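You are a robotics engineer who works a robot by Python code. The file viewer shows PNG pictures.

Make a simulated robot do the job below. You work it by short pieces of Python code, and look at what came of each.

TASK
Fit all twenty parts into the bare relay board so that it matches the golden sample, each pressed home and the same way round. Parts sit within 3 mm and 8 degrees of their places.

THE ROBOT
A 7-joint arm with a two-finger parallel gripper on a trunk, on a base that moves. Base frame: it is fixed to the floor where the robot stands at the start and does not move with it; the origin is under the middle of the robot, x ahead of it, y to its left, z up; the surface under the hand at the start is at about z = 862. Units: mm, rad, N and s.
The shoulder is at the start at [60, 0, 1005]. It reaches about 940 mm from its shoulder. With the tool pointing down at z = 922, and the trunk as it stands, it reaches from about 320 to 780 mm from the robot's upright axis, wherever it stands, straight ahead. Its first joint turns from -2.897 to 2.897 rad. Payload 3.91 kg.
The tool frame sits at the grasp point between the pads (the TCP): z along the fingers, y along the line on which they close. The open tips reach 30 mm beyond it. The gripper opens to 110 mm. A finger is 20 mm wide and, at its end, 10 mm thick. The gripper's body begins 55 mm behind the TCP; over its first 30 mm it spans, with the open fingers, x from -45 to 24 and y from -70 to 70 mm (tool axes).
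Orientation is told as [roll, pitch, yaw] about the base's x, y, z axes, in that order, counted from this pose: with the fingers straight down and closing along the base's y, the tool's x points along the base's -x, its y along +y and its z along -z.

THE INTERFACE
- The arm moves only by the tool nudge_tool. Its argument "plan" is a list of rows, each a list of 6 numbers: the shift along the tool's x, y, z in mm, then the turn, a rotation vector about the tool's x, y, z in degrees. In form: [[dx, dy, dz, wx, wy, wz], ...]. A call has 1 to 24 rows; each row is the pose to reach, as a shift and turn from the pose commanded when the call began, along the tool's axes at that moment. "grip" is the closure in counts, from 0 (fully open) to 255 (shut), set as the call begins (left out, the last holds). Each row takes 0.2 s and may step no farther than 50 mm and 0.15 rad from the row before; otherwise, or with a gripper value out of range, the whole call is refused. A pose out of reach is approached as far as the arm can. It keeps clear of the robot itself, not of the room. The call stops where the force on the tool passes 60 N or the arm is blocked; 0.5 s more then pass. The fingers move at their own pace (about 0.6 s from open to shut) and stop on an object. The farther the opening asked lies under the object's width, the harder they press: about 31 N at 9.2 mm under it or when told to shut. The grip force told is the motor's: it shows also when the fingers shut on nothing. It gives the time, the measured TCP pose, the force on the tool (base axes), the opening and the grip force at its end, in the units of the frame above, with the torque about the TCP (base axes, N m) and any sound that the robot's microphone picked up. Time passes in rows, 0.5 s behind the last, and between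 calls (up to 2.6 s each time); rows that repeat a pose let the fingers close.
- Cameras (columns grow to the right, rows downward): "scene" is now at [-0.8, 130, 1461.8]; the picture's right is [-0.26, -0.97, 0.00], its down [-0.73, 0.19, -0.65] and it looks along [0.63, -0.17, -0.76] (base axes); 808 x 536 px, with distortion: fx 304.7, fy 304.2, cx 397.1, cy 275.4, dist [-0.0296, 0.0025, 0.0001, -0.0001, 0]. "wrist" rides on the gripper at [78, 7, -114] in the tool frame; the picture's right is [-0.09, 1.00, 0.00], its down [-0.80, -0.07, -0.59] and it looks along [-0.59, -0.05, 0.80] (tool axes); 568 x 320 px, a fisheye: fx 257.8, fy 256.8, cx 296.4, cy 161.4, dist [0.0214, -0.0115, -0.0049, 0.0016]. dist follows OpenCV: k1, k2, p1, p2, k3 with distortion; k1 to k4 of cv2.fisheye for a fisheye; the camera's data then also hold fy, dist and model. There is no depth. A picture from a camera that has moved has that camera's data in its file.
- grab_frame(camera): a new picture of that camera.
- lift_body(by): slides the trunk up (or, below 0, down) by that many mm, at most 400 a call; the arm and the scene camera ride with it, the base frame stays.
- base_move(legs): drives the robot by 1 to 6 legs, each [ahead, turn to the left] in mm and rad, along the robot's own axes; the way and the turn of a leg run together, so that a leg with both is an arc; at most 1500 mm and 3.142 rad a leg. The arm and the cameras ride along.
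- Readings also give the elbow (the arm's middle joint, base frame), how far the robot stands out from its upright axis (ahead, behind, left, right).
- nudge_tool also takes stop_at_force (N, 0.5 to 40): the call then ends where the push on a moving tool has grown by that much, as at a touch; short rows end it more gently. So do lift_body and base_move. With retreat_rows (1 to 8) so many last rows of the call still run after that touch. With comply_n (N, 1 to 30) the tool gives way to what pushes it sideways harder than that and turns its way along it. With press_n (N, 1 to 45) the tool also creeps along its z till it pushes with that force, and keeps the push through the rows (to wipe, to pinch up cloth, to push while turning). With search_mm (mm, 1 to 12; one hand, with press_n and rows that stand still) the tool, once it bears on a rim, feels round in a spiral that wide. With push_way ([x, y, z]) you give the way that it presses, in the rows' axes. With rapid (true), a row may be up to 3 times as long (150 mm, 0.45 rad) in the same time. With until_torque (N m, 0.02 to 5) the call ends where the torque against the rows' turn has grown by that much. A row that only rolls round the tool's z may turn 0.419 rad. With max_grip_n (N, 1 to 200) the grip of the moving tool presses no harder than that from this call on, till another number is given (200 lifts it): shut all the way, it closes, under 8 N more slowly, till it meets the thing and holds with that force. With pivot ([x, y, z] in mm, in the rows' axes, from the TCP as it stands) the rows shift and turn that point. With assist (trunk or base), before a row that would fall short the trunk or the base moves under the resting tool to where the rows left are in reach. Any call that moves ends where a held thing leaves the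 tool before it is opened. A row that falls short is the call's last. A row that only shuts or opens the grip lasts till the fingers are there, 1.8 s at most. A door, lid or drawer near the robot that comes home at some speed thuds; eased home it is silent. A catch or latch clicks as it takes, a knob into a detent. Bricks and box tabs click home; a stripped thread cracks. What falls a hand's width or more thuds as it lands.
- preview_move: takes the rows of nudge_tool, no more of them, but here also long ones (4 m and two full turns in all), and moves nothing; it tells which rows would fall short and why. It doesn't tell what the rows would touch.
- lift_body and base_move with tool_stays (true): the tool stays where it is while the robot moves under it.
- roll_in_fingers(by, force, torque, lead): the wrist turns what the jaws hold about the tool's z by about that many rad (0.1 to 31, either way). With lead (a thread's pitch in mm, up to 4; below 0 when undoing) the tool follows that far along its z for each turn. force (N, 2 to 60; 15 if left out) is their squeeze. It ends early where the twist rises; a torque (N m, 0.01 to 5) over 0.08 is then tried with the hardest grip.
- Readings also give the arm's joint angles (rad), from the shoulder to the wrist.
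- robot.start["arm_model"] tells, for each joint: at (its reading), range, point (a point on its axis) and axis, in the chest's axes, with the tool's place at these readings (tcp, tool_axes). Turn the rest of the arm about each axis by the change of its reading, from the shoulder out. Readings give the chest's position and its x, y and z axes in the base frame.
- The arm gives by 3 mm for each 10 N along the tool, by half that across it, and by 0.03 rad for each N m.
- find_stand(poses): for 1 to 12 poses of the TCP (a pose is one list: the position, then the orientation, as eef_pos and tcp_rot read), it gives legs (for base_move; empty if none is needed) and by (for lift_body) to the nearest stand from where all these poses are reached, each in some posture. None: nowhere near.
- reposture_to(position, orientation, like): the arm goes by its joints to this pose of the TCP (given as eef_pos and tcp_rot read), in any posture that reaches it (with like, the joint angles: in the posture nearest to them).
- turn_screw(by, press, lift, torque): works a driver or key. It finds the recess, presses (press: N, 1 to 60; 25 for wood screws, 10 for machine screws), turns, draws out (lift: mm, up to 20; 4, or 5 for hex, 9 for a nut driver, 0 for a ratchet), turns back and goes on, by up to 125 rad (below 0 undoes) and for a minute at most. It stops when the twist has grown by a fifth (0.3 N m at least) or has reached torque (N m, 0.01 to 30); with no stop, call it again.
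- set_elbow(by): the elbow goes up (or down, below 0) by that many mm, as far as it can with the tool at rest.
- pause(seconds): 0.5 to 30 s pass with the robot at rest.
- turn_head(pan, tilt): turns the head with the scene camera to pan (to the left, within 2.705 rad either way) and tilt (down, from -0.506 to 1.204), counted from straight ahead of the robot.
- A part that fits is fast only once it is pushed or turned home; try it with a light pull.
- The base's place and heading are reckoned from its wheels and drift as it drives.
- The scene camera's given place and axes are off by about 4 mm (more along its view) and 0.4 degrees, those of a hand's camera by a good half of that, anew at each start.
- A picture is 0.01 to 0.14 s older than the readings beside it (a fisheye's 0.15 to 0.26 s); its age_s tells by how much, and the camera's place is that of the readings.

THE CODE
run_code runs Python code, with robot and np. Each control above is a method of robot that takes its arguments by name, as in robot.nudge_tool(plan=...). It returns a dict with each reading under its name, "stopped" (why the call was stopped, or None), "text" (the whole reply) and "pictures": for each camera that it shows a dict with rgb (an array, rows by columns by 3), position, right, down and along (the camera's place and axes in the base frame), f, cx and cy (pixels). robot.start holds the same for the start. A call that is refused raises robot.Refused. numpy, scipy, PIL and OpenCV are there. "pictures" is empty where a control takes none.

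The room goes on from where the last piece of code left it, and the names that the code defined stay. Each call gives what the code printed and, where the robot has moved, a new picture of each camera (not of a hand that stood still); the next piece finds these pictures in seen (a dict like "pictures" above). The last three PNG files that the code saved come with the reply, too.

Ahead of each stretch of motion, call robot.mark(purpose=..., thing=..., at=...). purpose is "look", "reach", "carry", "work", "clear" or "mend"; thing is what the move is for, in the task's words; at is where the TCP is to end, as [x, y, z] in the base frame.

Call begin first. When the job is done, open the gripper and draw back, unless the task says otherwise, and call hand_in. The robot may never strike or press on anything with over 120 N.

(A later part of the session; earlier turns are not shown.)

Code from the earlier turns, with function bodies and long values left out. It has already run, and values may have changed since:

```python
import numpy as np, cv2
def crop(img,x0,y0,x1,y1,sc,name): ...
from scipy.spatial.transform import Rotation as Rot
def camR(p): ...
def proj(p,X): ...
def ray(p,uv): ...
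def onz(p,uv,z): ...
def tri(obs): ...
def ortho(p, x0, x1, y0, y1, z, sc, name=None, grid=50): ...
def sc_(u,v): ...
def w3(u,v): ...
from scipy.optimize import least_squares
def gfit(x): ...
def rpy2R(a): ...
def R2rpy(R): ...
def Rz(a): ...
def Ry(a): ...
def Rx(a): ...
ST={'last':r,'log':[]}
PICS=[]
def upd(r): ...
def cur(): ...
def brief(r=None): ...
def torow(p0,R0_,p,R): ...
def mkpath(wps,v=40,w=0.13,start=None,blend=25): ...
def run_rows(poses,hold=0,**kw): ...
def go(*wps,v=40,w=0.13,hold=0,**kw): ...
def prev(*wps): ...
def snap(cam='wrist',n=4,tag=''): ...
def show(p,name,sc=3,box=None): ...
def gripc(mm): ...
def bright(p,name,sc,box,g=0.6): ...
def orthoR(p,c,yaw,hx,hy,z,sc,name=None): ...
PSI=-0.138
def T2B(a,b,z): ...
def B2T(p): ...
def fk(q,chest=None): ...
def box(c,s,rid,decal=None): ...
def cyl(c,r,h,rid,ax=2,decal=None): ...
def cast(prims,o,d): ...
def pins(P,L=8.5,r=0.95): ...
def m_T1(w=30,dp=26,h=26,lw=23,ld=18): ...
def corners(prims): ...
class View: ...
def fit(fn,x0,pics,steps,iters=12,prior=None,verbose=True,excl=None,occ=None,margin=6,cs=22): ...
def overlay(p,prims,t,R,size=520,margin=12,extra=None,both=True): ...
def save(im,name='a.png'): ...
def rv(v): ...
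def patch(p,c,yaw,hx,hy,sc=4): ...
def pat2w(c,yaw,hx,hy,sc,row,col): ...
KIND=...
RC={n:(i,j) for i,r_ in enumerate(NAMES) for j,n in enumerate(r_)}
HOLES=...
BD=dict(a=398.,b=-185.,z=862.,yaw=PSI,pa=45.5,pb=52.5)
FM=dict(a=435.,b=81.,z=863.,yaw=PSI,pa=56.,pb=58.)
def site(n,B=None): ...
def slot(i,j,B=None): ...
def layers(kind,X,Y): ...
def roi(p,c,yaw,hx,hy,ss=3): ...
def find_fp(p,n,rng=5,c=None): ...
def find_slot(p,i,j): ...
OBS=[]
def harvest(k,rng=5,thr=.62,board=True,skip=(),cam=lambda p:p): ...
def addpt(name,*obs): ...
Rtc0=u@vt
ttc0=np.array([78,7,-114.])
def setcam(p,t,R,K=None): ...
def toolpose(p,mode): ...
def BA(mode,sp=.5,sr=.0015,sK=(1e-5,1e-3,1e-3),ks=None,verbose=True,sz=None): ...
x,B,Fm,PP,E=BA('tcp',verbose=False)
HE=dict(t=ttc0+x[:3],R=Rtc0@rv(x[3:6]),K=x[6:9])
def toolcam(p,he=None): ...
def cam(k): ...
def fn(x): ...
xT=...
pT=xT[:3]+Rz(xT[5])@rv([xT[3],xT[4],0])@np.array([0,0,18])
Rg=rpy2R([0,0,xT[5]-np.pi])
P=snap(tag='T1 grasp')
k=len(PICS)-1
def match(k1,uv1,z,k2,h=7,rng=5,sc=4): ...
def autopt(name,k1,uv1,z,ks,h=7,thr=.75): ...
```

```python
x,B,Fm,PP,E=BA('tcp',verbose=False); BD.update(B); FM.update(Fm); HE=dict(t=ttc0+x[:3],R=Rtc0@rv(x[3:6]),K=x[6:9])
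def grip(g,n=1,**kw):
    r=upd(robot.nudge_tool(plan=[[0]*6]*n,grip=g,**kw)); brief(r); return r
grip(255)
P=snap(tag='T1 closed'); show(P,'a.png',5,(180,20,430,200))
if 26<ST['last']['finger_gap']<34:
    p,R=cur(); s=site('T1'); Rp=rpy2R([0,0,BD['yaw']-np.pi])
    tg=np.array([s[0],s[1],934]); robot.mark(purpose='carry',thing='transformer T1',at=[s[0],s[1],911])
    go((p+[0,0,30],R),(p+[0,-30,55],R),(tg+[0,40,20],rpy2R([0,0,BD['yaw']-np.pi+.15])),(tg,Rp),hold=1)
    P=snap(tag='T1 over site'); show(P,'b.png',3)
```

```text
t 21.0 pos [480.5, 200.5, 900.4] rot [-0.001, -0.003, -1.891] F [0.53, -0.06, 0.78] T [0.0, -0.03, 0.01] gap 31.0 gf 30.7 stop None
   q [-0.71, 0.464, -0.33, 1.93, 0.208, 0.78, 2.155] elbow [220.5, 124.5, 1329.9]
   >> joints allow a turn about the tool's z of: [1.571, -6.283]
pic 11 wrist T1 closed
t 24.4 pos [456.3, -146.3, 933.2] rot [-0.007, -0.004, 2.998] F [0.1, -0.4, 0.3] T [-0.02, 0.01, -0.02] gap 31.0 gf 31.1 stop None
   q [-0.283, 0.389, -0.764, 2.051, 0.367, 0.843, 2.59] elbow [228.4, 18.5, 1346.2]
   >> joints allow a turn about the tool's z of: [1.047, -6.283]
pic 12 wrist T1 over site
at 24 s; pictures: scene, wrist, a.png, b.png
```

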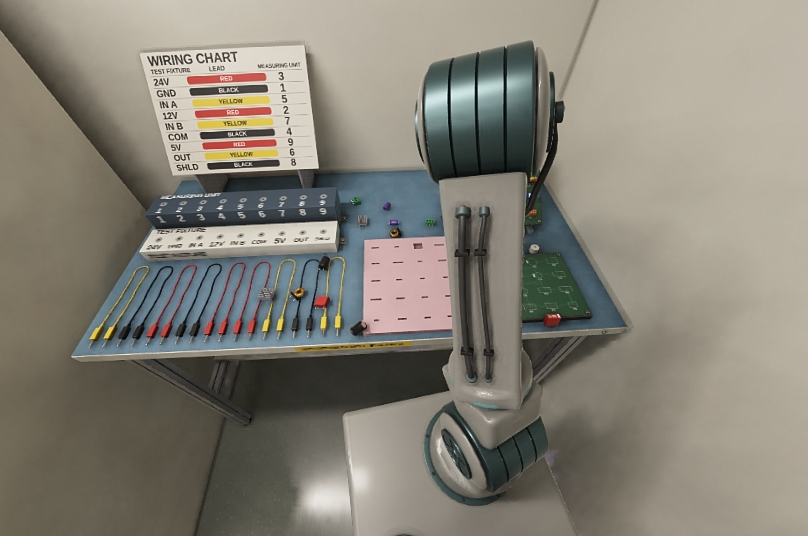

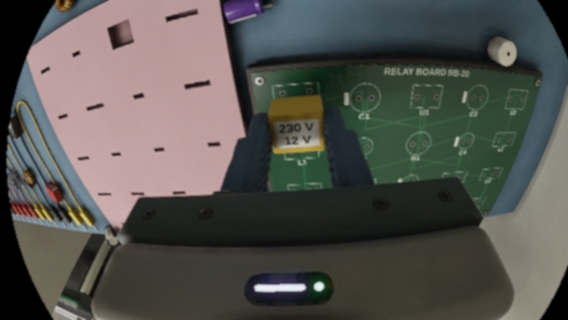

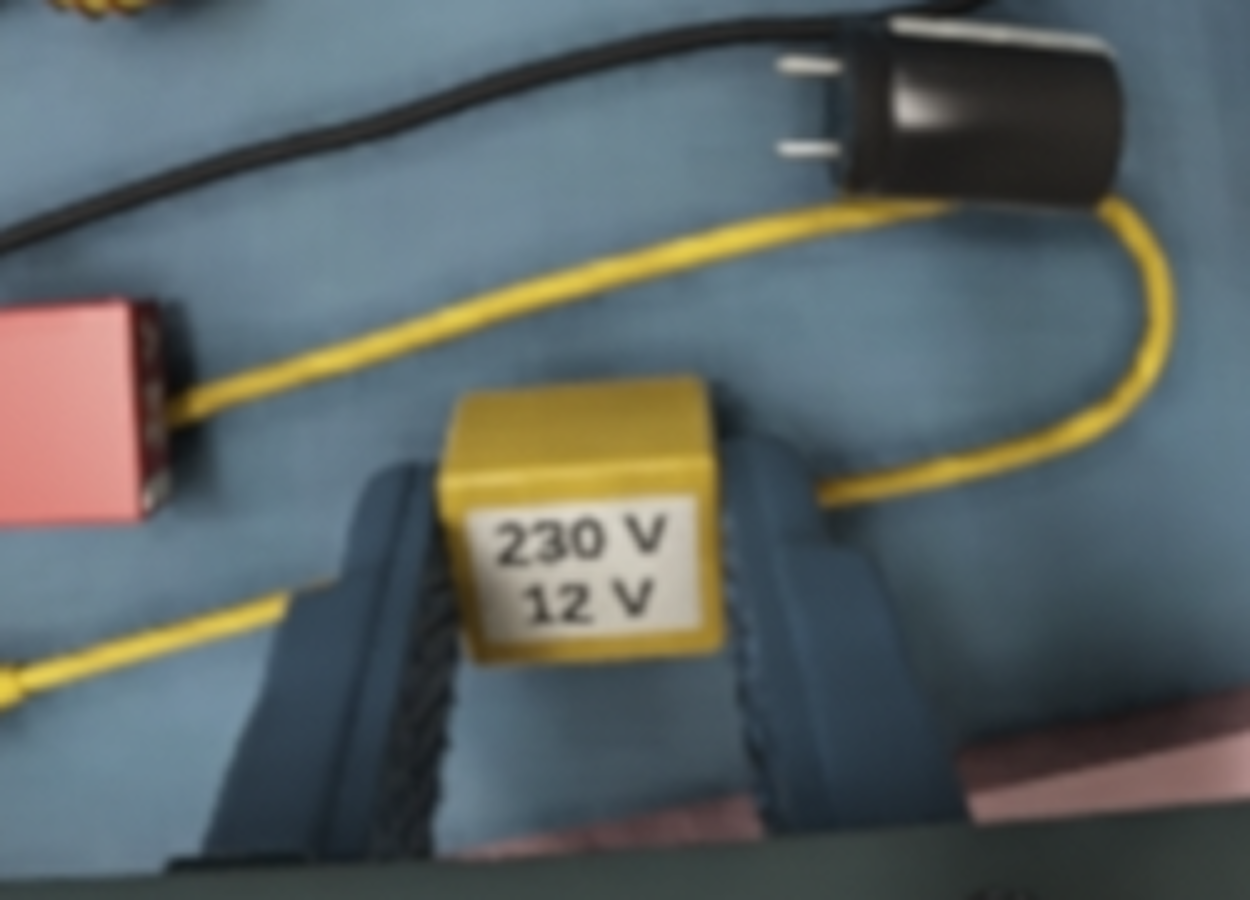

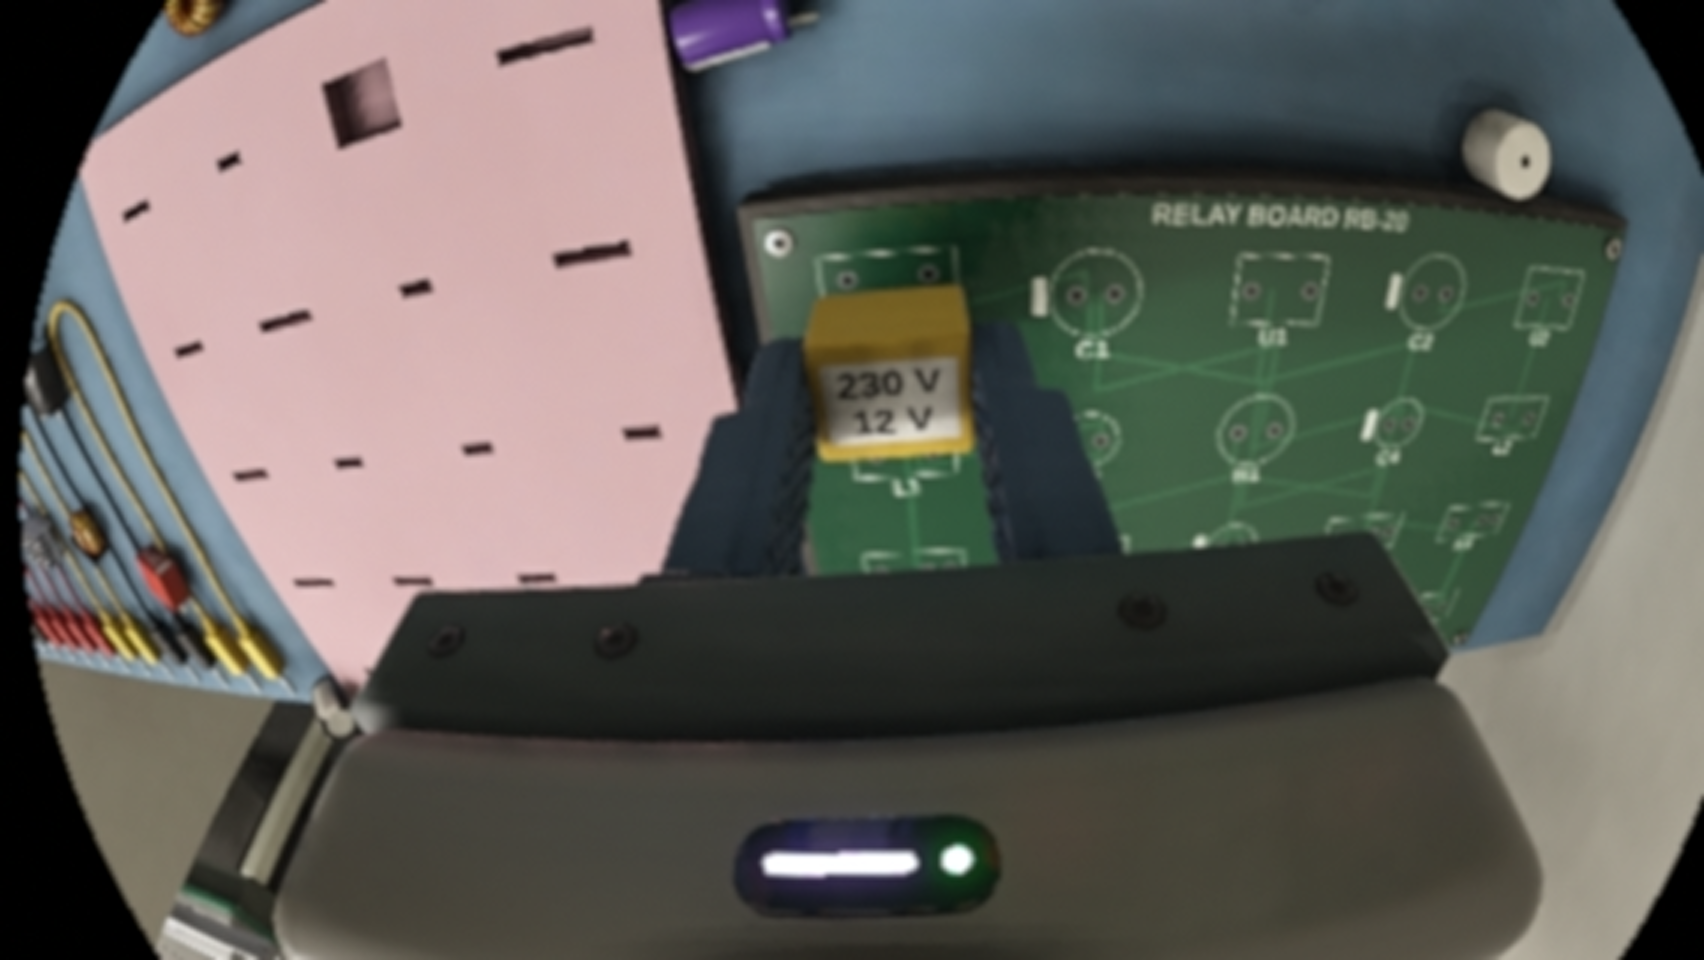

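```python
def camk(p): return cam([i for i,q in enumerate(PICS) if q is p][0])
harvest(12,5,cam=camk,skip=('T1','L1','C3','K1','K2','C5','K3','X1','X2','X3','X4','X5'))
for mode in('cam','tcp'): o=BA(mode)
o=BA('tcp',sK=(.01,3,3))
x,B,Fm,PP,E=BA('tcp',verbose=False); BD.update(B); FM.update(Fm); HE=dict(t=ttc0+x[:3],R=Rtc0@rv(x[3:6]),K=x[6:9])
def draw_board(p,c,hx,hy,sc):
    im=orthoR(p,c[:2],BD['yaw'],hx,hy,BD['z'],sc); im=((im/255.)**.8*255).astype(np.uint8)
    for n in RC:
        s=Rz(BD['yaw']).T@(site(n)-c)
        for a,b in HOLES[KIND[n]]:
            cv2.circle(im,(int(((hy-s[1]-b)*sc-.5)*16),int(((hx-s[0]-a)*sc-.5)*16)),int(1.5*sc*16),(0,255,255),1,cv2.LINE_AA,4)
    return im
save(draw_board(cam(12),(site('U1')+site('B1'))/2,55,135,6))
```

```text
12 slots 10 C1(0.6,0.5;0.47) U1(0.5,0.7;0.38) C2(0.7,0.4;0.35) U2(0.6,0.9;0.22) B1(0.5,0.4;0.28) C4(0.4,0.1;0.42) L2(0.7,0.6;0.26) K4(-0.1,0.1;0.53)
cam cost 66.7 he [-1.719  0.74  -4.502] [-2.708 -4.9   -0.295] sd [0.498 0.425 1.258] [1.698 1.253 1.339] K [ 0.  0. -0.]
 board [ 401.592 -185.294  871.883   -0.146   44.983   52.019] [0.424 0.397 1.403 0.002 0.11  0.123] 
 foam [437.181  81.258 868.03   -0.146  55.879  57.888]
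   0 [-0.419  0.583  0.673] [ 1.97   1.233 -0.506] rms 0.30 36
   2 [ 0.35  -0.549  0.016] [-1.231 -0.492 -0.578] rms 0.27 4
   6 [ 0.951 -0.215 -0.782] [-2.043 -2.669 -0.007] rms 0.18 34
   7 [-1.012 -0.201 -0.664] [-0.292  0.639 -0.145] rms 0.25 8
   9 [ 0.365  0.325 -0.256] [ 0.583 -0.101  0.112] rms 0.15 15
   10 [0.092 0.016 0.261] [-0.073 -0.397  0.498] rms 0.12 12
   12 [-0.328  0.04   0.753] [-0.639 -1.006  0.387] rms 0.16 18
tcp cost 58.8 he [-2.671  0.395 -4.424] [-2.074 -3.897 -0.45 ] sd [0.496 0.423 1.256] [1.695 1.251 1.335] K [ 0.  0. -0.]
 board [ 402.241 -184.986  872.622   -0.146   44.876   51.904] [0.423 0.397 1.4   0.002 0.11  0.123] 
 foam [437.688  81.314 868.473  -0.146  55.809  57.863]
   0 [-0.195  0.492  0.589] [1.21  0.905 0.522] rms 0.28 36
   2 [ 0.186 -0.314  0.05 ] [-0.837 -0.178 -0.123] rms 0.21 4
   6 [ 0.736 -0.111 -0.574] [-1.473 -2.578 -1.655] rms 0.19 34
   7 [-0.684 -0.321 -0.558] [-0.332  0.369 -0.098] rms 0.21 8
   9 [ 0.147  0.678 -0.119] [0.716 0.196 0.01 ] rms 0.16 15
   10 [ 0.015 -0.341  0.291] [-0.113 -0.36   0.553] rms 0.12 12
   12 [-0.205 -0.084  0.321] [-0.288 -1.191  0.535] rms 0.14 18
tcp cost 57.4 he [-2.693  0.619 -4.387] [-2.109  1.216  0.116] sd [0.587 0.45  1.341] [2.366 3.238 1.384] K [0.    1.513 0.005]
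 board [ 402.193 -185.004  872.63    -0.146   44.876   51.893] [0.434 0.408 1.402 0.002 0.113 0.13 ] 
 foam [437.691  81.248 868.407  -0.147  55.83   57.859]
   0 [-0.211  0.526  0.557] [1.299 0.959 0.495] rms 0.28 36
   2 [ 0.174 -0.314  0.033] [-0.822 -0.165 -0.139] rms 0.20 4
   6 [ 0.717 -0.121 -0.547] [-1.307 -2.436 -1.54 ] rms 0.18 34
   7 [-0.644 -0.347 -0.548] [-0.411  0.345 -0.133] rms 0.21 8
   9 [ 0.168  0.665 -0.078] [ 0.723  0.177 -0.073] rms 0.17 15
   10 [ 0.011 -0.335  0.295] [-0.122 -0.376  0.611] rms 0.12 12
   12 [-0.215 -0.073  0.288] [-0.485 -0.921  0.713] rms 0.15 18
at 24 s; pictures: a.png
```

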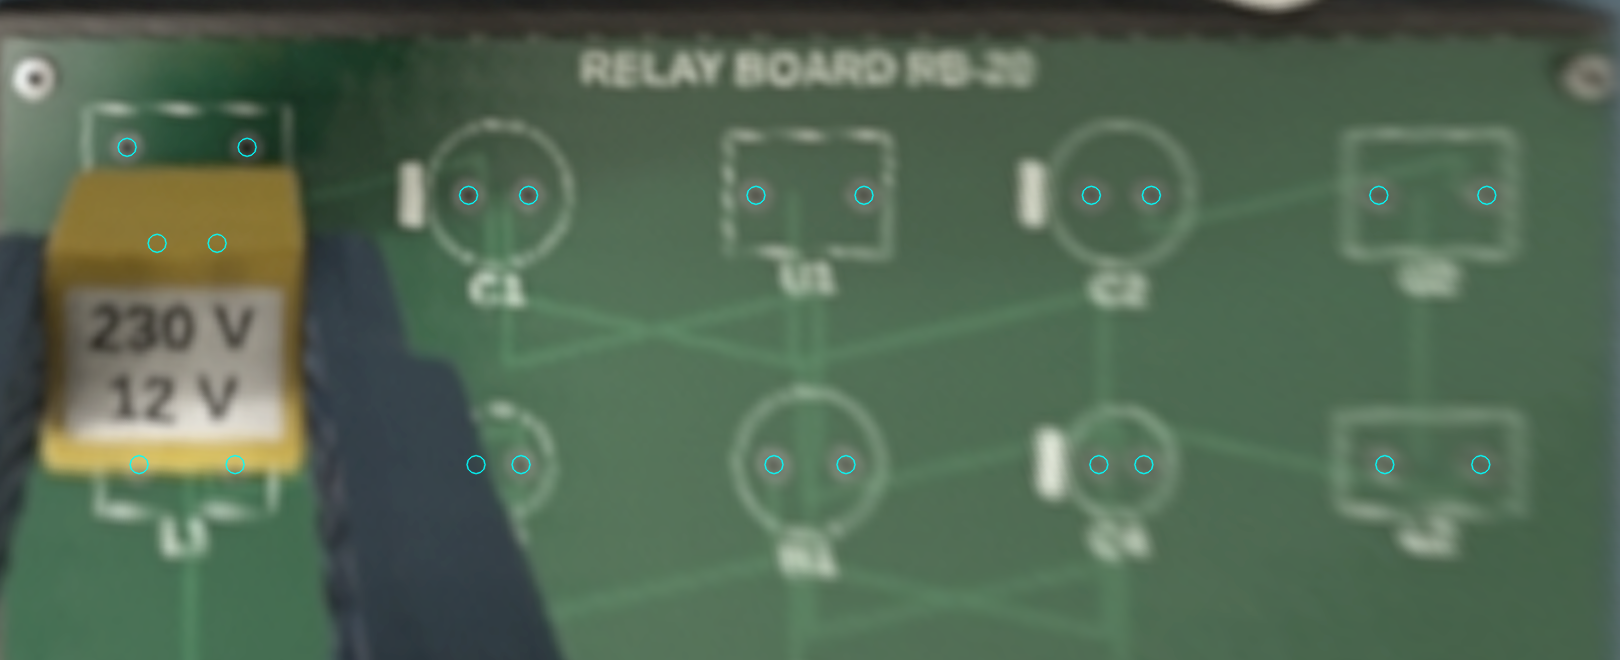

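```python
FG=[27.,0.,19.,1.,0.,10.]  # tip z, x centre, width, pad recess, y centre, thickness
def m_fing(gap,g=None,side=(-1,1),full=True):
    g=FG if g is None else g; out=[]
    for s in side:
        y0=gap/2+g[3]; L=85 if full else 17
        out.append(box([g[1],g[4]+s*(y0+g[5]/2),g[0]-L/2],[g[2],g[5],L],30+(s>0)))
        if full: out.append(box([g[1],g[4]+s*(y0+9),g[0]-26-30],[g[2],18,60],32+(s>0)))
    return out
def fitfingers(ks):
    pics=[];sp=[]
    for k in ks:
        for s in(-1,1): pics.append(toolcam(PICS[k])); sp.append((PICS[k]['gap'],s))
    ex=[]
    for p,(g,s) in zip(pics,sp):
        m=np.zeros((320,568),bool); v=proj(p,[0,s*g/2,14])[1]; m[int(v):]=True; ex.append(m)
    class FV: pass
    def fn(x): return [(m_fing(g,x,(s,)),np.zeros(3),np.eye(3)) for g,s in sp]
    # restrict the window to the tips
    global corners
    c0=corners; corners=lambda pr: c0([box(pr[0][1]+[0,0,pr[0][2][2]-9],[pr[0][2][0]*2,pr[0][2][1]*2,18],1)])
    try:
        x=fit(fn,FG,pics,[.4,.3,.3,.3,.3,.3],prior=[3,2,1,1,1,1],excl=ex,iters=15)
        ims=[overlay(p,*o,size=270,margin=6,both=False) for p,o in zip(pics,fn(x))]
    finally: corners=c0
    save(np.vstack([np.hstack(ims[0::2]),np.hstack(ims[1::2])]),'a.png'); return x
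FG=fitfingers([0,7,9,10])
def fnT(x): return m_T1(*x[6:]),x[:3],Rz(x[5])@rv([x[3],x[4],0])
xT=fit(fnT,xT,[cam(9),cam(10)],[.3,.3,0.3,0.02,0.02,.02,.4,.4,.4,.4,.4],prior=[5,5,5,.03,.03,1,3,3,3,3,3],iters=20)
save(np.vstack([overlay(cam(9),*fnT(xT)),overlay(cam(10),*fnT(xT))]),'b.png')
```

```text
x [22.656  0.842 17.94   0.504  0.367  8.602] 
sd [0.183 0.125 0.229 0.062 0.016 0.04 ] cost 13.1 it 14
x [481.942 197.989 860.047  -0.009   0.055   1.255  31.438  25.678  27.616  26.62   18.041] 
sd [0.158 0.165 0.434 0.006 0.006 0.004 0.107 0.138 0.446 0.119 0.111] cost 100.1 it 19
at 24 s; pictures: a.png, b.png
```

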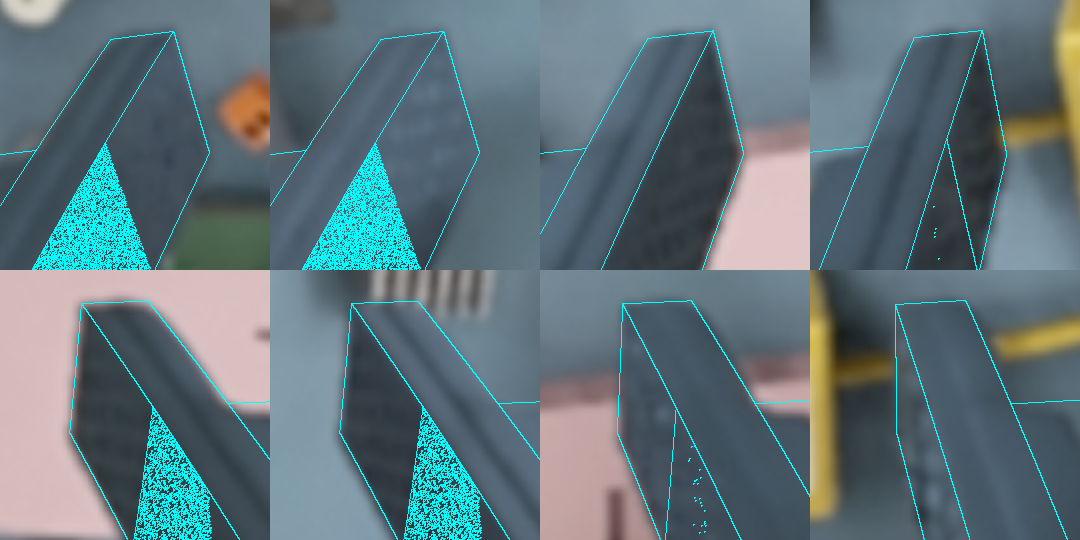

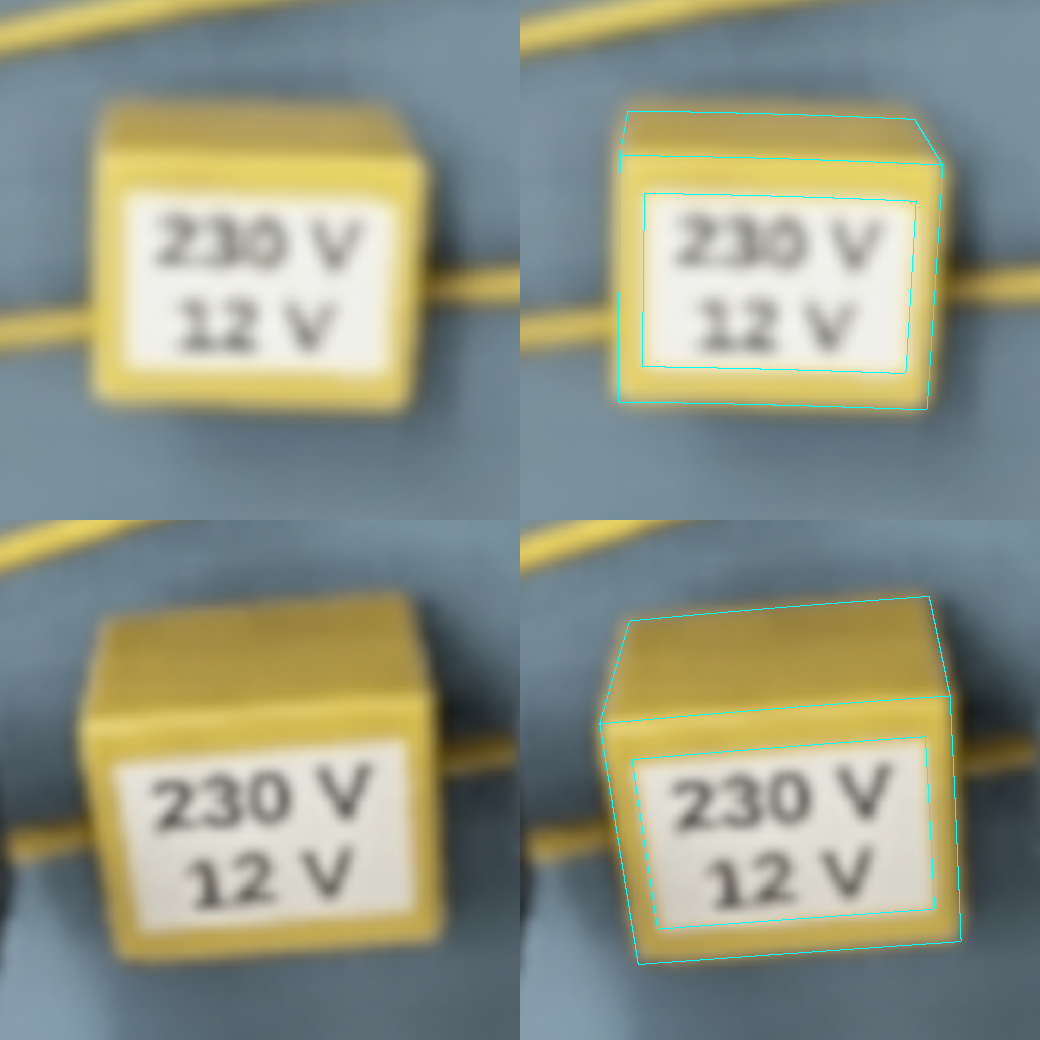

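```python
SC={}
def scam(k):
    if k in SC: return SC[k]
    p=PICS[k]; ob=[]
    def mk(e): return setcam(p,p['position']+e[:3],rv(e[3:])@camR(p).T)
    e=np.array(SC.get('last',np.zeros(6)))
    for it in range(2):
        q=mk(e); ob=[]
        for i in range(5):
            for j in range(4):
                if (i,j)==(0,2): continue
                c=slot(i,j); r_=roi(q,c,PSI,14,24)
                if r_ is None: continue
                X,Y,dn,I=r_;x,y=dn(X),dn(Y);m=(abs(x)<13)&(abs(y)<23); med=np.median(I[m],0)
                if med[0]<150 or med[0]<med[1]+15 or (I[m,0]<I[m,1]+3).mean()>.06: continue
                w=np.clip(med[0]*.93-I[:,0],0,None)*m
                if w.sum()>60: ob.append((c,proj(q,c+Rz(PSI)@np.array([(w*x).sum()/w.sum(),(w*y).sum()/w.sum(),0]))))
        X=np.array([o[0] for o in ob]);UV=np.array([o[1] for o in ob])
        e=least_squares(lambda e:np.r_[(proj(mk(e),X)-UV).ravel()/.2,e[:3]/4,e[3:]/.007],e,loss='soft_l1',x_scale=[1,1,1,.002,.002,.002]).x
    print('scene',k,len(ob),e[:3],e[3:]*1e3,np.abs(proj(mk(e),X)-UV).mean()); SC[k]=mk(e); SC['last']=e; return SC[k]
pics=[cam(9),cam(10),cam(0),scam(1),scam(8)]
def fn2(x):
    pr,t,R=fnT(x[:11]); return [(pr,t,R),(pr,t,R)]+[(pr,t+np.r_[x[11+2*i:13+2*i],0],R) for i in range(3)]
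xx=fit(fn2,np.r_[xT,np.zeros(6)],pics,[.3,.3,0.3,0.02,0.02,.02,.4,.4,.4,.4,.4]+[.5]*6,prior=[5,5,5,.05,.05,1,3,3,3,3,3]+[1.5]*6,iters=20)
save(np.vstack([np.hstack([overlay(p,*o,size=380,margin=5) for p,o in list(zip(pics,fn2(xx)))[2:4]]),np.hstack([overlay(pics[4],*fn2(xx)[4],size=380,margin=5),overlay(cam(7) if False else pics[1],*fn2(xx)[1],size=380)])]))
```

```text
scene 1 19 [-0.3    2.567  4.877] [10.582 -1.084  2.986] 0.2466699300886051
scene 8 16 [ 0.579 -0.052  0.279] [15.41  -3.717  1.503] 0.6028500080718997
x [481.971 197.893 859.834  -0.011   0.058   1.254  31.435  25.765  27.852  26.614  18.01    0.587   1.374   0.868  -0.432   1.621  -0.773] 
sd [0.116 0.116 0.246 0.005 0.004 0.003 0.098 0.117 0.251 0.115 0.109 0.228 0.309 0.292 0.199 0.312 0.218] cost 104.0 it 6
at 24 s; pictures: a.png
```

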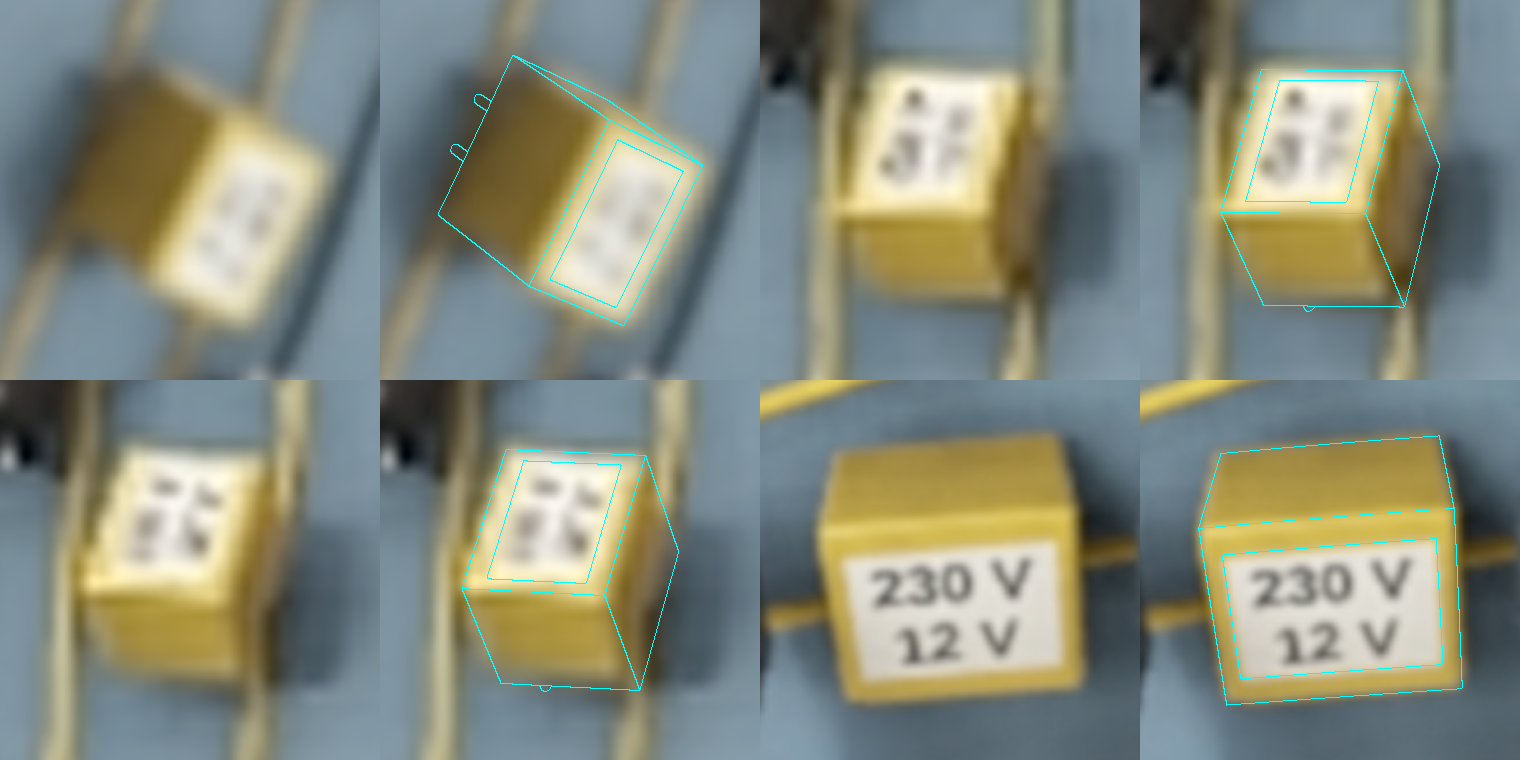

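```python
xT2=fit(fnT,np.r_[482,199.5,863.5,0,0,1.255,31.4,25.8,24,26.6,18],[cam(9),cam(10)],[.3,.3,0.3,0,0,.02,.4,.4,.4,.4,.4],iters=20)
def tpose(k):
    p=PICS[k]; t,R=p['tcp'],p['R']
    if k in E: t=t+E[k][:3]; R=rv(E[k][3:])@R
    return t,R
def m_fing(gap,g=None,side=(-1,1),full=True):
    g=FG if g is None else g; out=[]
    for s in side:
        y0=gap/2+g[3]
        out.append(box([g[1],g[4]+s*(y0+g[5]/2),g[0]-42],[g[2],g[5],84],30+(s>0)))
        out.append(box([g[1],g[4]+s*(y0+9.5),g[0]-22-30],[g[2]-.2,17,60],32+(s>0)))
    return out
def finger_occ(gap):
    def f(V):
        ID,_,dep=cast(m_fing(gap),V.p['position'],V.d); return ID,dep
    return f
def inhand(k,prims,t0,R0_,steps=(.3,.3,.3,.02,.02,.02),prior=(1.5,2,.5,.02,.03,.05),c=(0,0,10),name='a.png',**kw):
    """pose of the held part in the tool frame; x = shift (tool axes) of point c and turn about it"""
    c=np.array(c,float); pc=t0+R0_@c
    def fn(x): R=rv(x[3:6])@R0_; return prims,pc+x[:3]-R@c,R
    ks=k if isinstance(k,list) else [k]; pics=[toolcam(PICS[i]) for i in ks]
    x=fit(fn,np.zeros(6),pics,steps,prior=prior,occ=finger_occ(PICS[ks[0]]['gap']),**kw)
    _,t,R=fn(x); print('in hand t',t,'axes',R.T.ravel())
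    if name: save(np.vstack([overlay(p,prims,t,R,extra=[(m_fing(PICS[ks[0]]['gap']),np.zeros(3),np.eye(3))]) for p in pics]),name)
    return t,R
prT,t,R=fnT(xT2); tt,Rt=tpose(10); t0=Rt.T@(t-tt); Rh=Rt.T@R; print(t0,Rh)
h11=inhand(11,prT,t0,Rh,prior=(1.5,2,.3,.02,.01,.05))
h12=inhand([11,12],prT,t0,Rh,prior=(1.5,2,.3,.02,.01,.05))
```

```text
x [482.216 199.506 864.155   0.      0.      1.254  31.384  26.273  23.63   26.582  18.479] 
sd [0.045 0.09  0.297 0.    0.    0.003 0.106 0.134 0.281 0.116 0.107] cost 104.0 it 8
[-0.418  1.146 36.337] [[ 1.    -0.003 -0.003]
 [-0.003 -1.    -0.001]
 [-0.003  0.001 -1.   ]]
x [-0.434 -0.503  0.367 -0.033  0.004 -0.002] 
sd [0.142 0.126 0.222 0.01  0.006 0.006] cost 129.7 it 7
in hand t [-0.808  0.972 36.697] axes [ 1.    -0.005 -0.007 -0.005 -0.999  0.034 -0.007 -0.034 -0.999]
x [-0.719 -0.332  0.755 -0.035  0.01  -0.01 ] 
sd [0.125 0.107 0.204 0.008 0.005 0.005] cost 127.3 it 6
in hand t [-1.035  1.163 37.084] axes [ 1.    -0.013 -0.013 -0.013 -0.999  0.036 -0.013 -0.036 -0.999]
at 24 s; pictures: a.png
```

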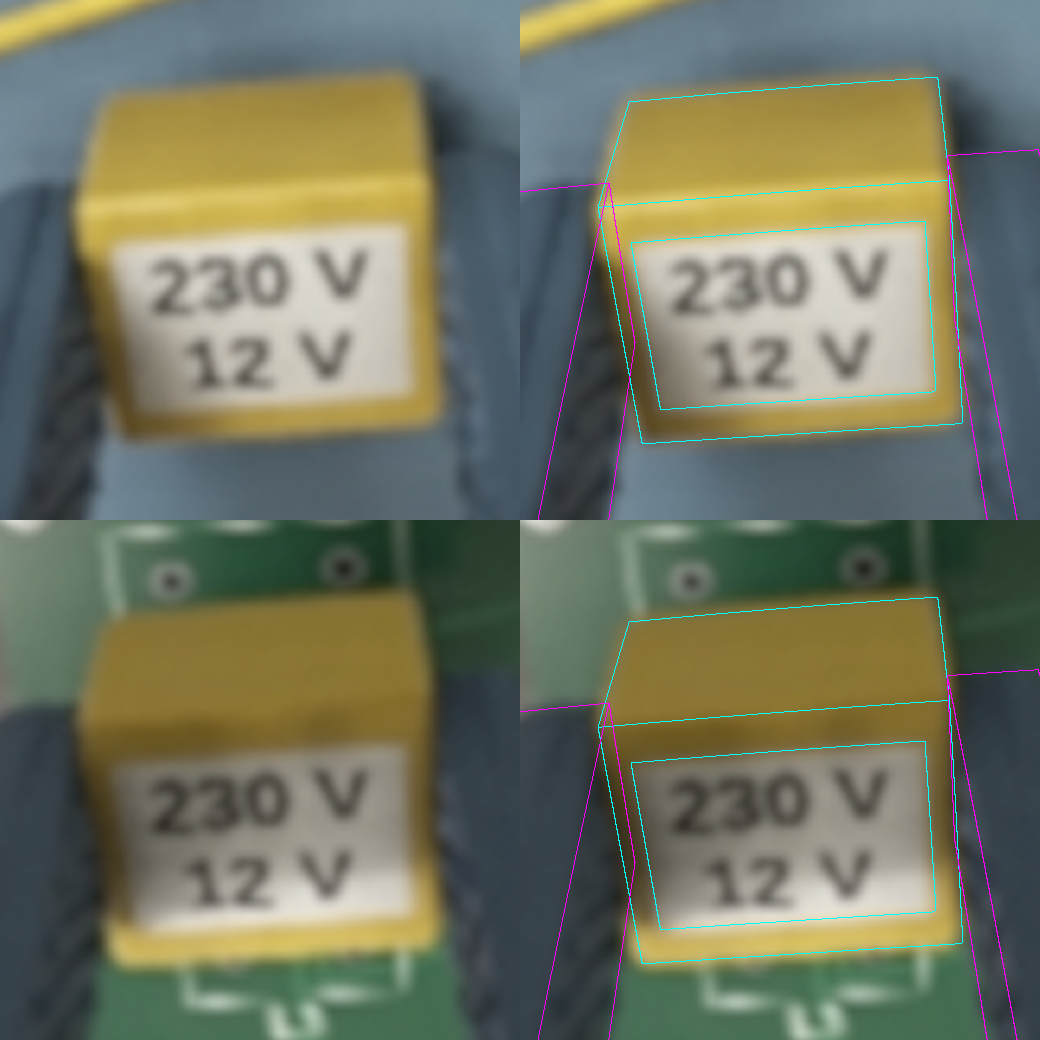

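```python
def pnp(k,sp=1.,sr=.003):
    ob=[o for o in OBS if o[0]==k and o[1] in 'bf']; p=PICS[k]
    X=np.array([site(o[2]) if o[1]=='b' else slot(*o[2]) for o in ob]);UV=np.array([o[3] for o in ob]);sg=np.array([.2 if o[1]=='b' else .45 for o in ob])[:,None]
    def f(e):
        R=rv(e[3:])@p['R']; q=setcam(p,p['tcp']+e[:3]+R@HE['t'],R@HE['R'],HE['K'])
        return np.r_[((proj(q,X)-UV)/sg).ravel(),e[:3]/sp,e[3:]/sr]
    o=least_squares(f,np.zeros(6),loss='soft_l1',x_scale=[1,1,1,.003,.003,.003]);E[k]=o.x
    print('pnp',k,len(ob),o.x[:3],o.x[3:]*1e3,'rms %.2f'%np.sqrt(((o.fun[:-6].reshape(-1,2)*sg)**2).mean()))
def last(): return len(PICS)-1
def target(n,h,dz=0,off=(0,0),dyaw=0):
    Rs=Rz(BD['yaw']+dyaw); R=Rs@h[1].T; return site(n)+Rz(BD['yaw'])@np.array([off[0],off[1],dz])-R@h[0],R
def corr(tg,k):
    """pose to command (in reported terms) so that the true pose is tg"""
    e=E.get(k,np.zeros(6)); return tg[0]-e[:3],rv(-e[3:])@tg[1]
def where(n,h,k=None):
    p,R=cur(); e=E.get(k,np.zeros(6)); p=p+e[:3];R=rv(e[3:])@R
    Rb=Rz(BD['yaw']); Rp=Rb.T@R@h[1]; t=Rb.T@(p+R@h[0]-site(n))
    print(n,'base at',t,'pin tips',t+Rp@[0,0,-8.5],'rot deg',np.rad2deg(Rot.from_matrix(Rp).as_rotvec())); return t,Rp
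H=(np.array([-.6,.4,36.4]),np.diag([1.,-1,-1]))
where('T1',H,12)
go(corr(target('T1',H,11),12),v=10,hold=1)
P=snap(tag='T1 pins over holes'); k=last(); E[k]=E[12]
harvest(k,2.5,cam=camk,skip=('T1','L1','C3','K1','K2','C5','K3','X1','X2','X3','X4','X5')); pnp(k); where('T1',H,k)
show(P,'a.png',5,(180,20,430,200))
```

```text
T1 base at [ 0.862 -0.701 24.499] pin tips [ 0.839 -0.642 15.999] rot deg [0.394 0.16  0.142]
t 25.5 pos [456.9, -144.2, 920.0] rot [0.002, 0.003, 2.992] F [-0.5, -0.3, -0.8] T [0.02, 0.0, -0.01] gap 31.0 gf 30.8 stop None
   q [-0.283, 0.408, -0.754, 2.072, 0.386, 0.799, 2.588] elbow [237.8, 23.8, 1344.8]
   >> joints allow a turn about the tool's z of: [1.047, -6.283]
pic 13 wrist T1 pins over holes
13 slots 10 C1(0.9,-0.1;0.50) U1(0.7,-0.1;0.43) C2(0.8,-0.2;0.36) U2(0.9,0.2;0.21) B1(0.9,-0.1;0.30) C4(0.7,-0.3;0.41) L2(1.2,0.2;0.24) K4(1.6,0.3;0.50)
pnp 13 18 [-0.793  0.248  0.278] [-1.416  0.134 -0.347] rms 0.12
T1 base at [ 0.732  1.336 11.256] pin tips [0.758 1.307 2.757] rot deg [-0.196 -0.176 -0.252]
at 26 s; pictures: scene, wrist, a.png
```

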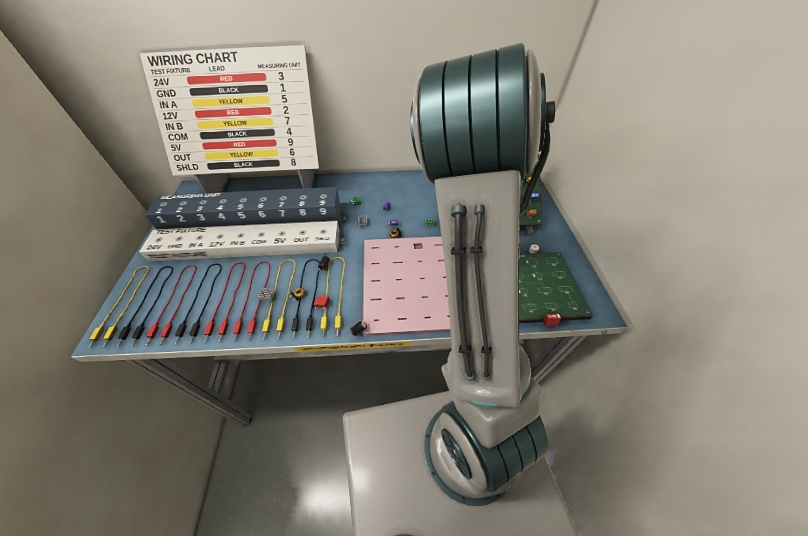

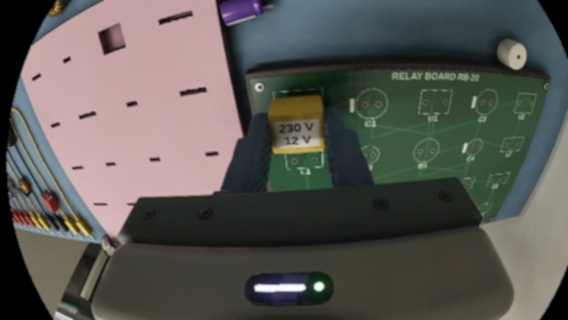

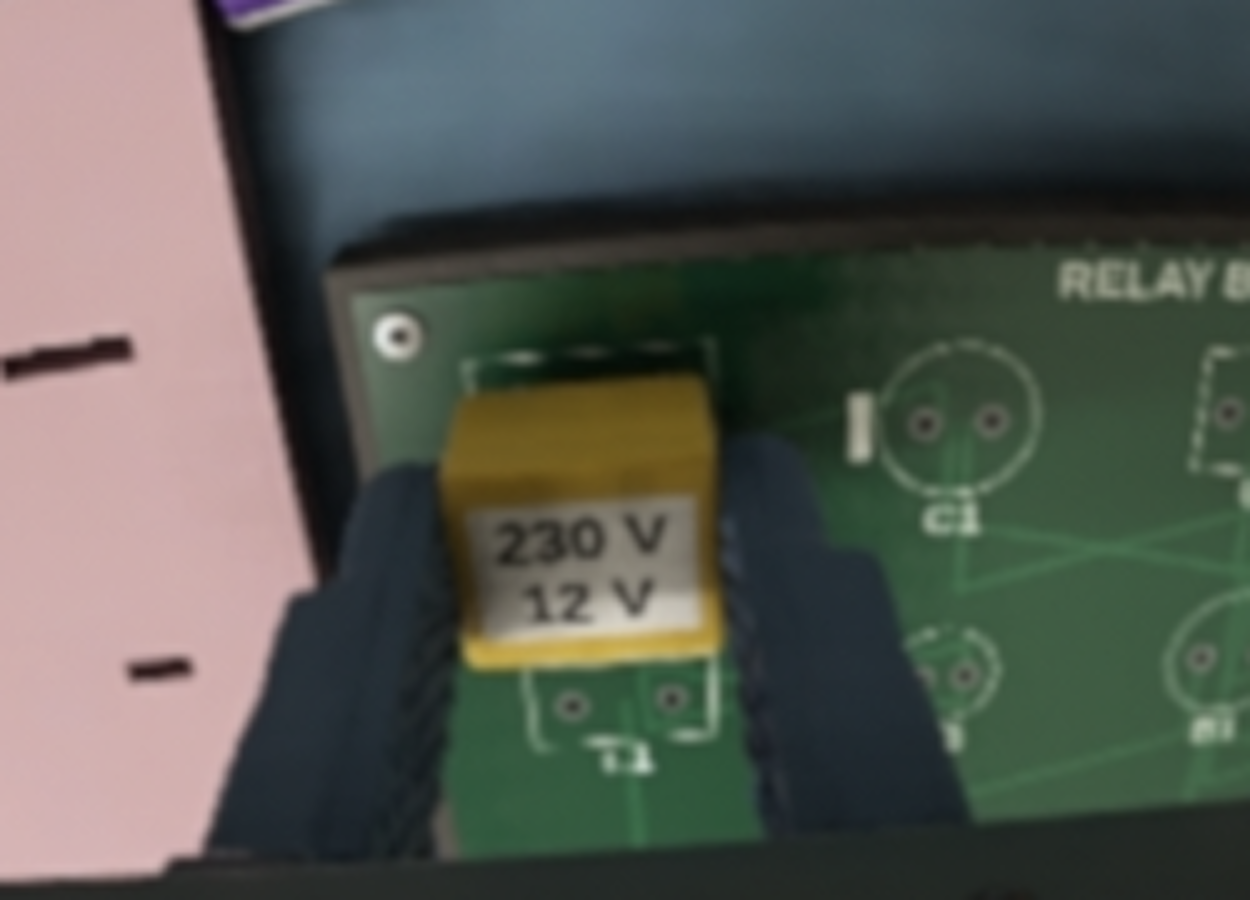

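```python
robot.mark(purpose='work',thing='transformer T1',at=list(target('T1',H,0)[0]))
rows=[corr(target('T1',H,dz),k) for dz in(10.2,9,7.5,6,4.5,3)]
r=run_rows(rows,stop_at_force=4); brief(r); where('T1',H,k)
P=snap(tag='T1 touch'); show(P,'a.png',5,(180,20,430,200))
```

```text
t 27.1 pos [454.8, -146.0, 916.7] rot [-0.002, -0.002, 2.994] F [-0.7, 1.3, -2.3] T [0.03, -0.04, -0.04] gap 31.0 gf 30.6 stop stopped in row 6: the force on the tool changed by as much as was asked; the commanded pose now lies on the row's line, as far along as the tool got
   q [-0.269, 0.415, -0.745, 2.075, 0.398, 0.794, 2.571] elbow [238.1, 26.1, 1342.0]
   >> joints allow a turn about the tool's z of: [1.047, -6.283]
   >> stopped in row 6: the force on the tool changed by as much as was asked; the commanded pose now lies on the row's line, as far along as the tool got
T1 base at [-1.265 -0.605  7.958] pin tips [-1.281 -0.6   -0.542] rot deg [ 0.033  0.11  -0.137]
pic 14 wrist T1 touch
at 27 s; pictures: scene, wrist, a.png
```

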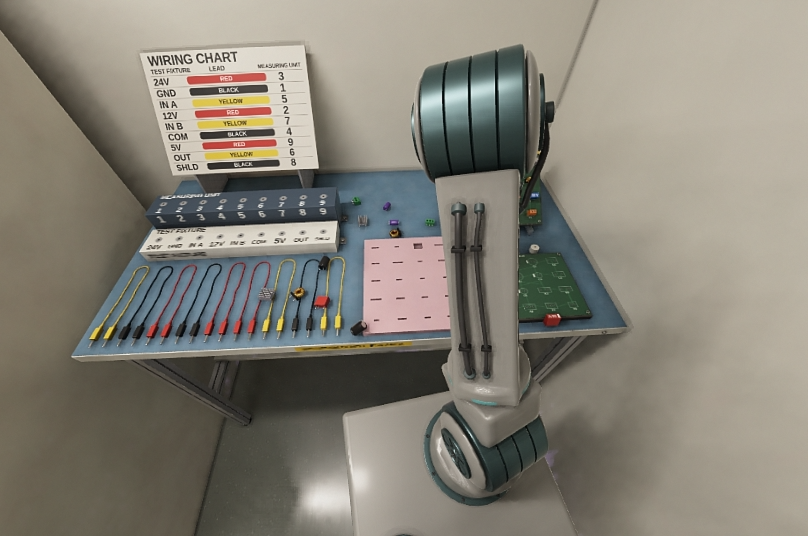

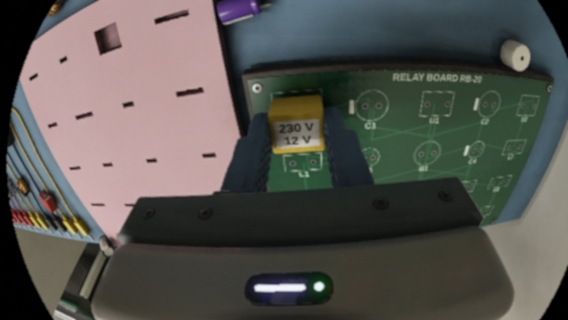

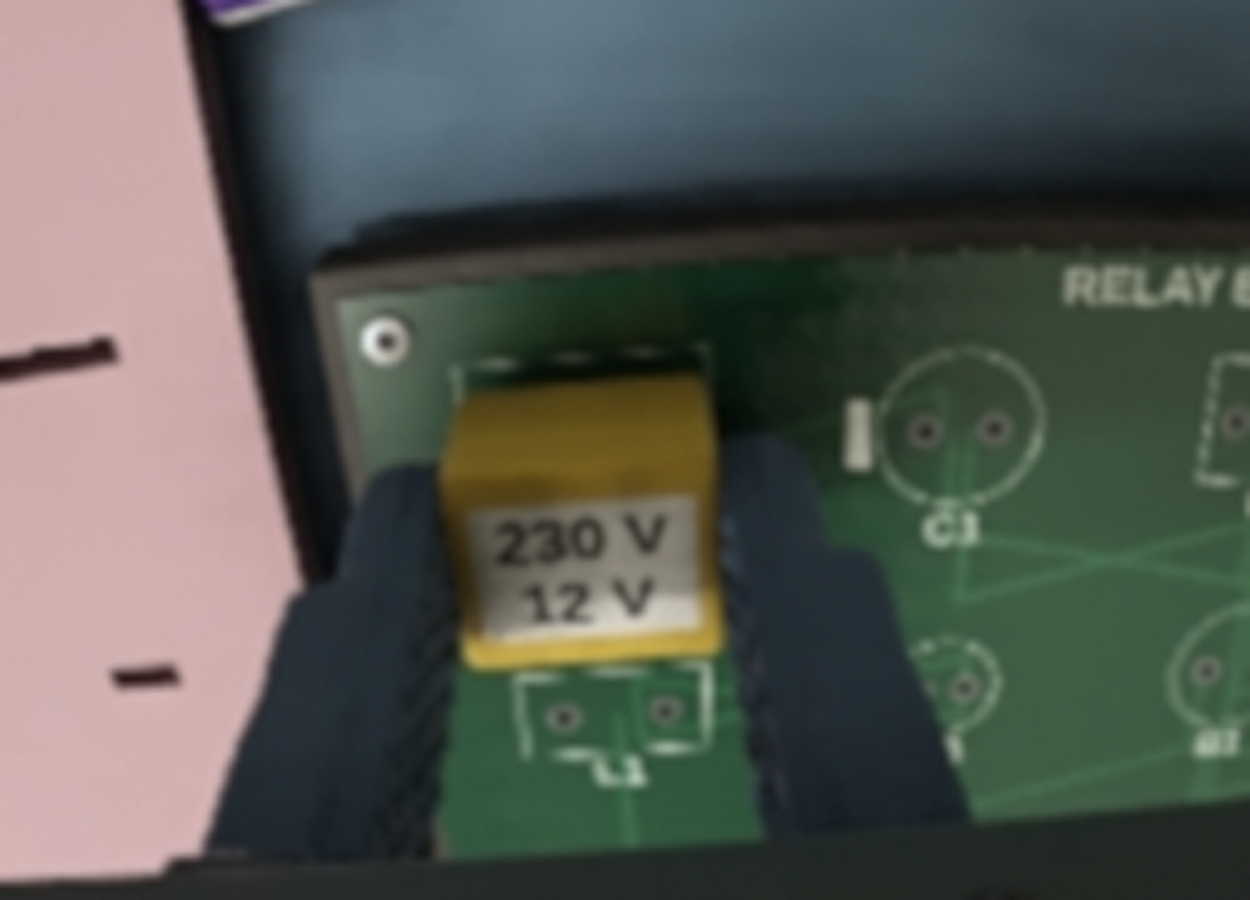

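```python
k=last(); E[k]=E[13]
harvest(k,2.5,cam=camk,skip=('T1','L1','C3','K1','K2','C5','K3','X1','X2','X3','X4','X5')); pnp(k); where('T1',H,k)
for kk in(12,13,14):
    t,R=toolpose(PICS[kk],'cam'); print(t-PICS[kk]['tcp'],Rot.from_matrix(R@PICS[kk]['R'].T).as_rotvec()*1e3)
r=upd(robot.nudge_tool(plan=[[0]*6]*5,press_n=15,search_mm=3)); brief(r); where('T1',H,k)
P=snap(tag='T1 pressed'); show(P,'a.png',5,(180,20,430,200))
```

```text
14 slots 10 C1(-1.6,-1.2;0.46) U1(-1.6,-1.3;0.36) C2(-1.9,-2.2;0.31) U2(-1.8,-2.2;0.22) B1(-2.0,-1.6;0.24) C4(-2.4,-2.4;0.40) L2(-2.1,-2.1;0.23) K4(-2.6,-2.5;0.49)
pnp 14 18 [ 0.273  0.955 -0.669] [-0.765 -2.273  0.741] rms 0.11
T1 base at [-0.229  0.285  7.008] pin tips [-0.226  0.299 -1.492] rot deg [ 0.09  -0.021 -0.075]
[-1.117  0.062 -0.959] [-0.101 -0.282  0.924]
[-1.133  0.95   0.2  ] [ 0.587  0.479 -0.164]
[-0.428  0.853 -0.304] [-0.022 -0.973  1.289]
t 30.2 pos [455.6, -146.7, 909.5] rot [-0.012, -0.002, 2.994] F [-0.03, 1.55, 6.71] T [0.02, 0.12, -0.02] gap 31.0 gf 31.1 stop stopped in row 5: it sank and bears again, or is held from two sides; the commanded pose is now the measured one
   q [-0.25, 0.431, -0.731, 2.075, 0.419, 0.791, 2.55] elbow [243.9, 23.7, 1336.8]
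   >> joints allow a turn about the tool's z of: [1.047, -6.283]
   >> the tool went since the first touch: [0.2, -0.4, -5.0]
   >> heard: snap
   >> stopped in row 5: it sank and bears again, or is held from two sides; the commanded pose is now the measured one
T1 base at [ 0.664  0.073 -0.194] pin tips [ 0.667  0.171 -8.693] rot deg [ 0.663 -0.021 -0.074]
pic 15 wrist T1 pressed
at 30 s; pictures: scene, wrist, a.png
```

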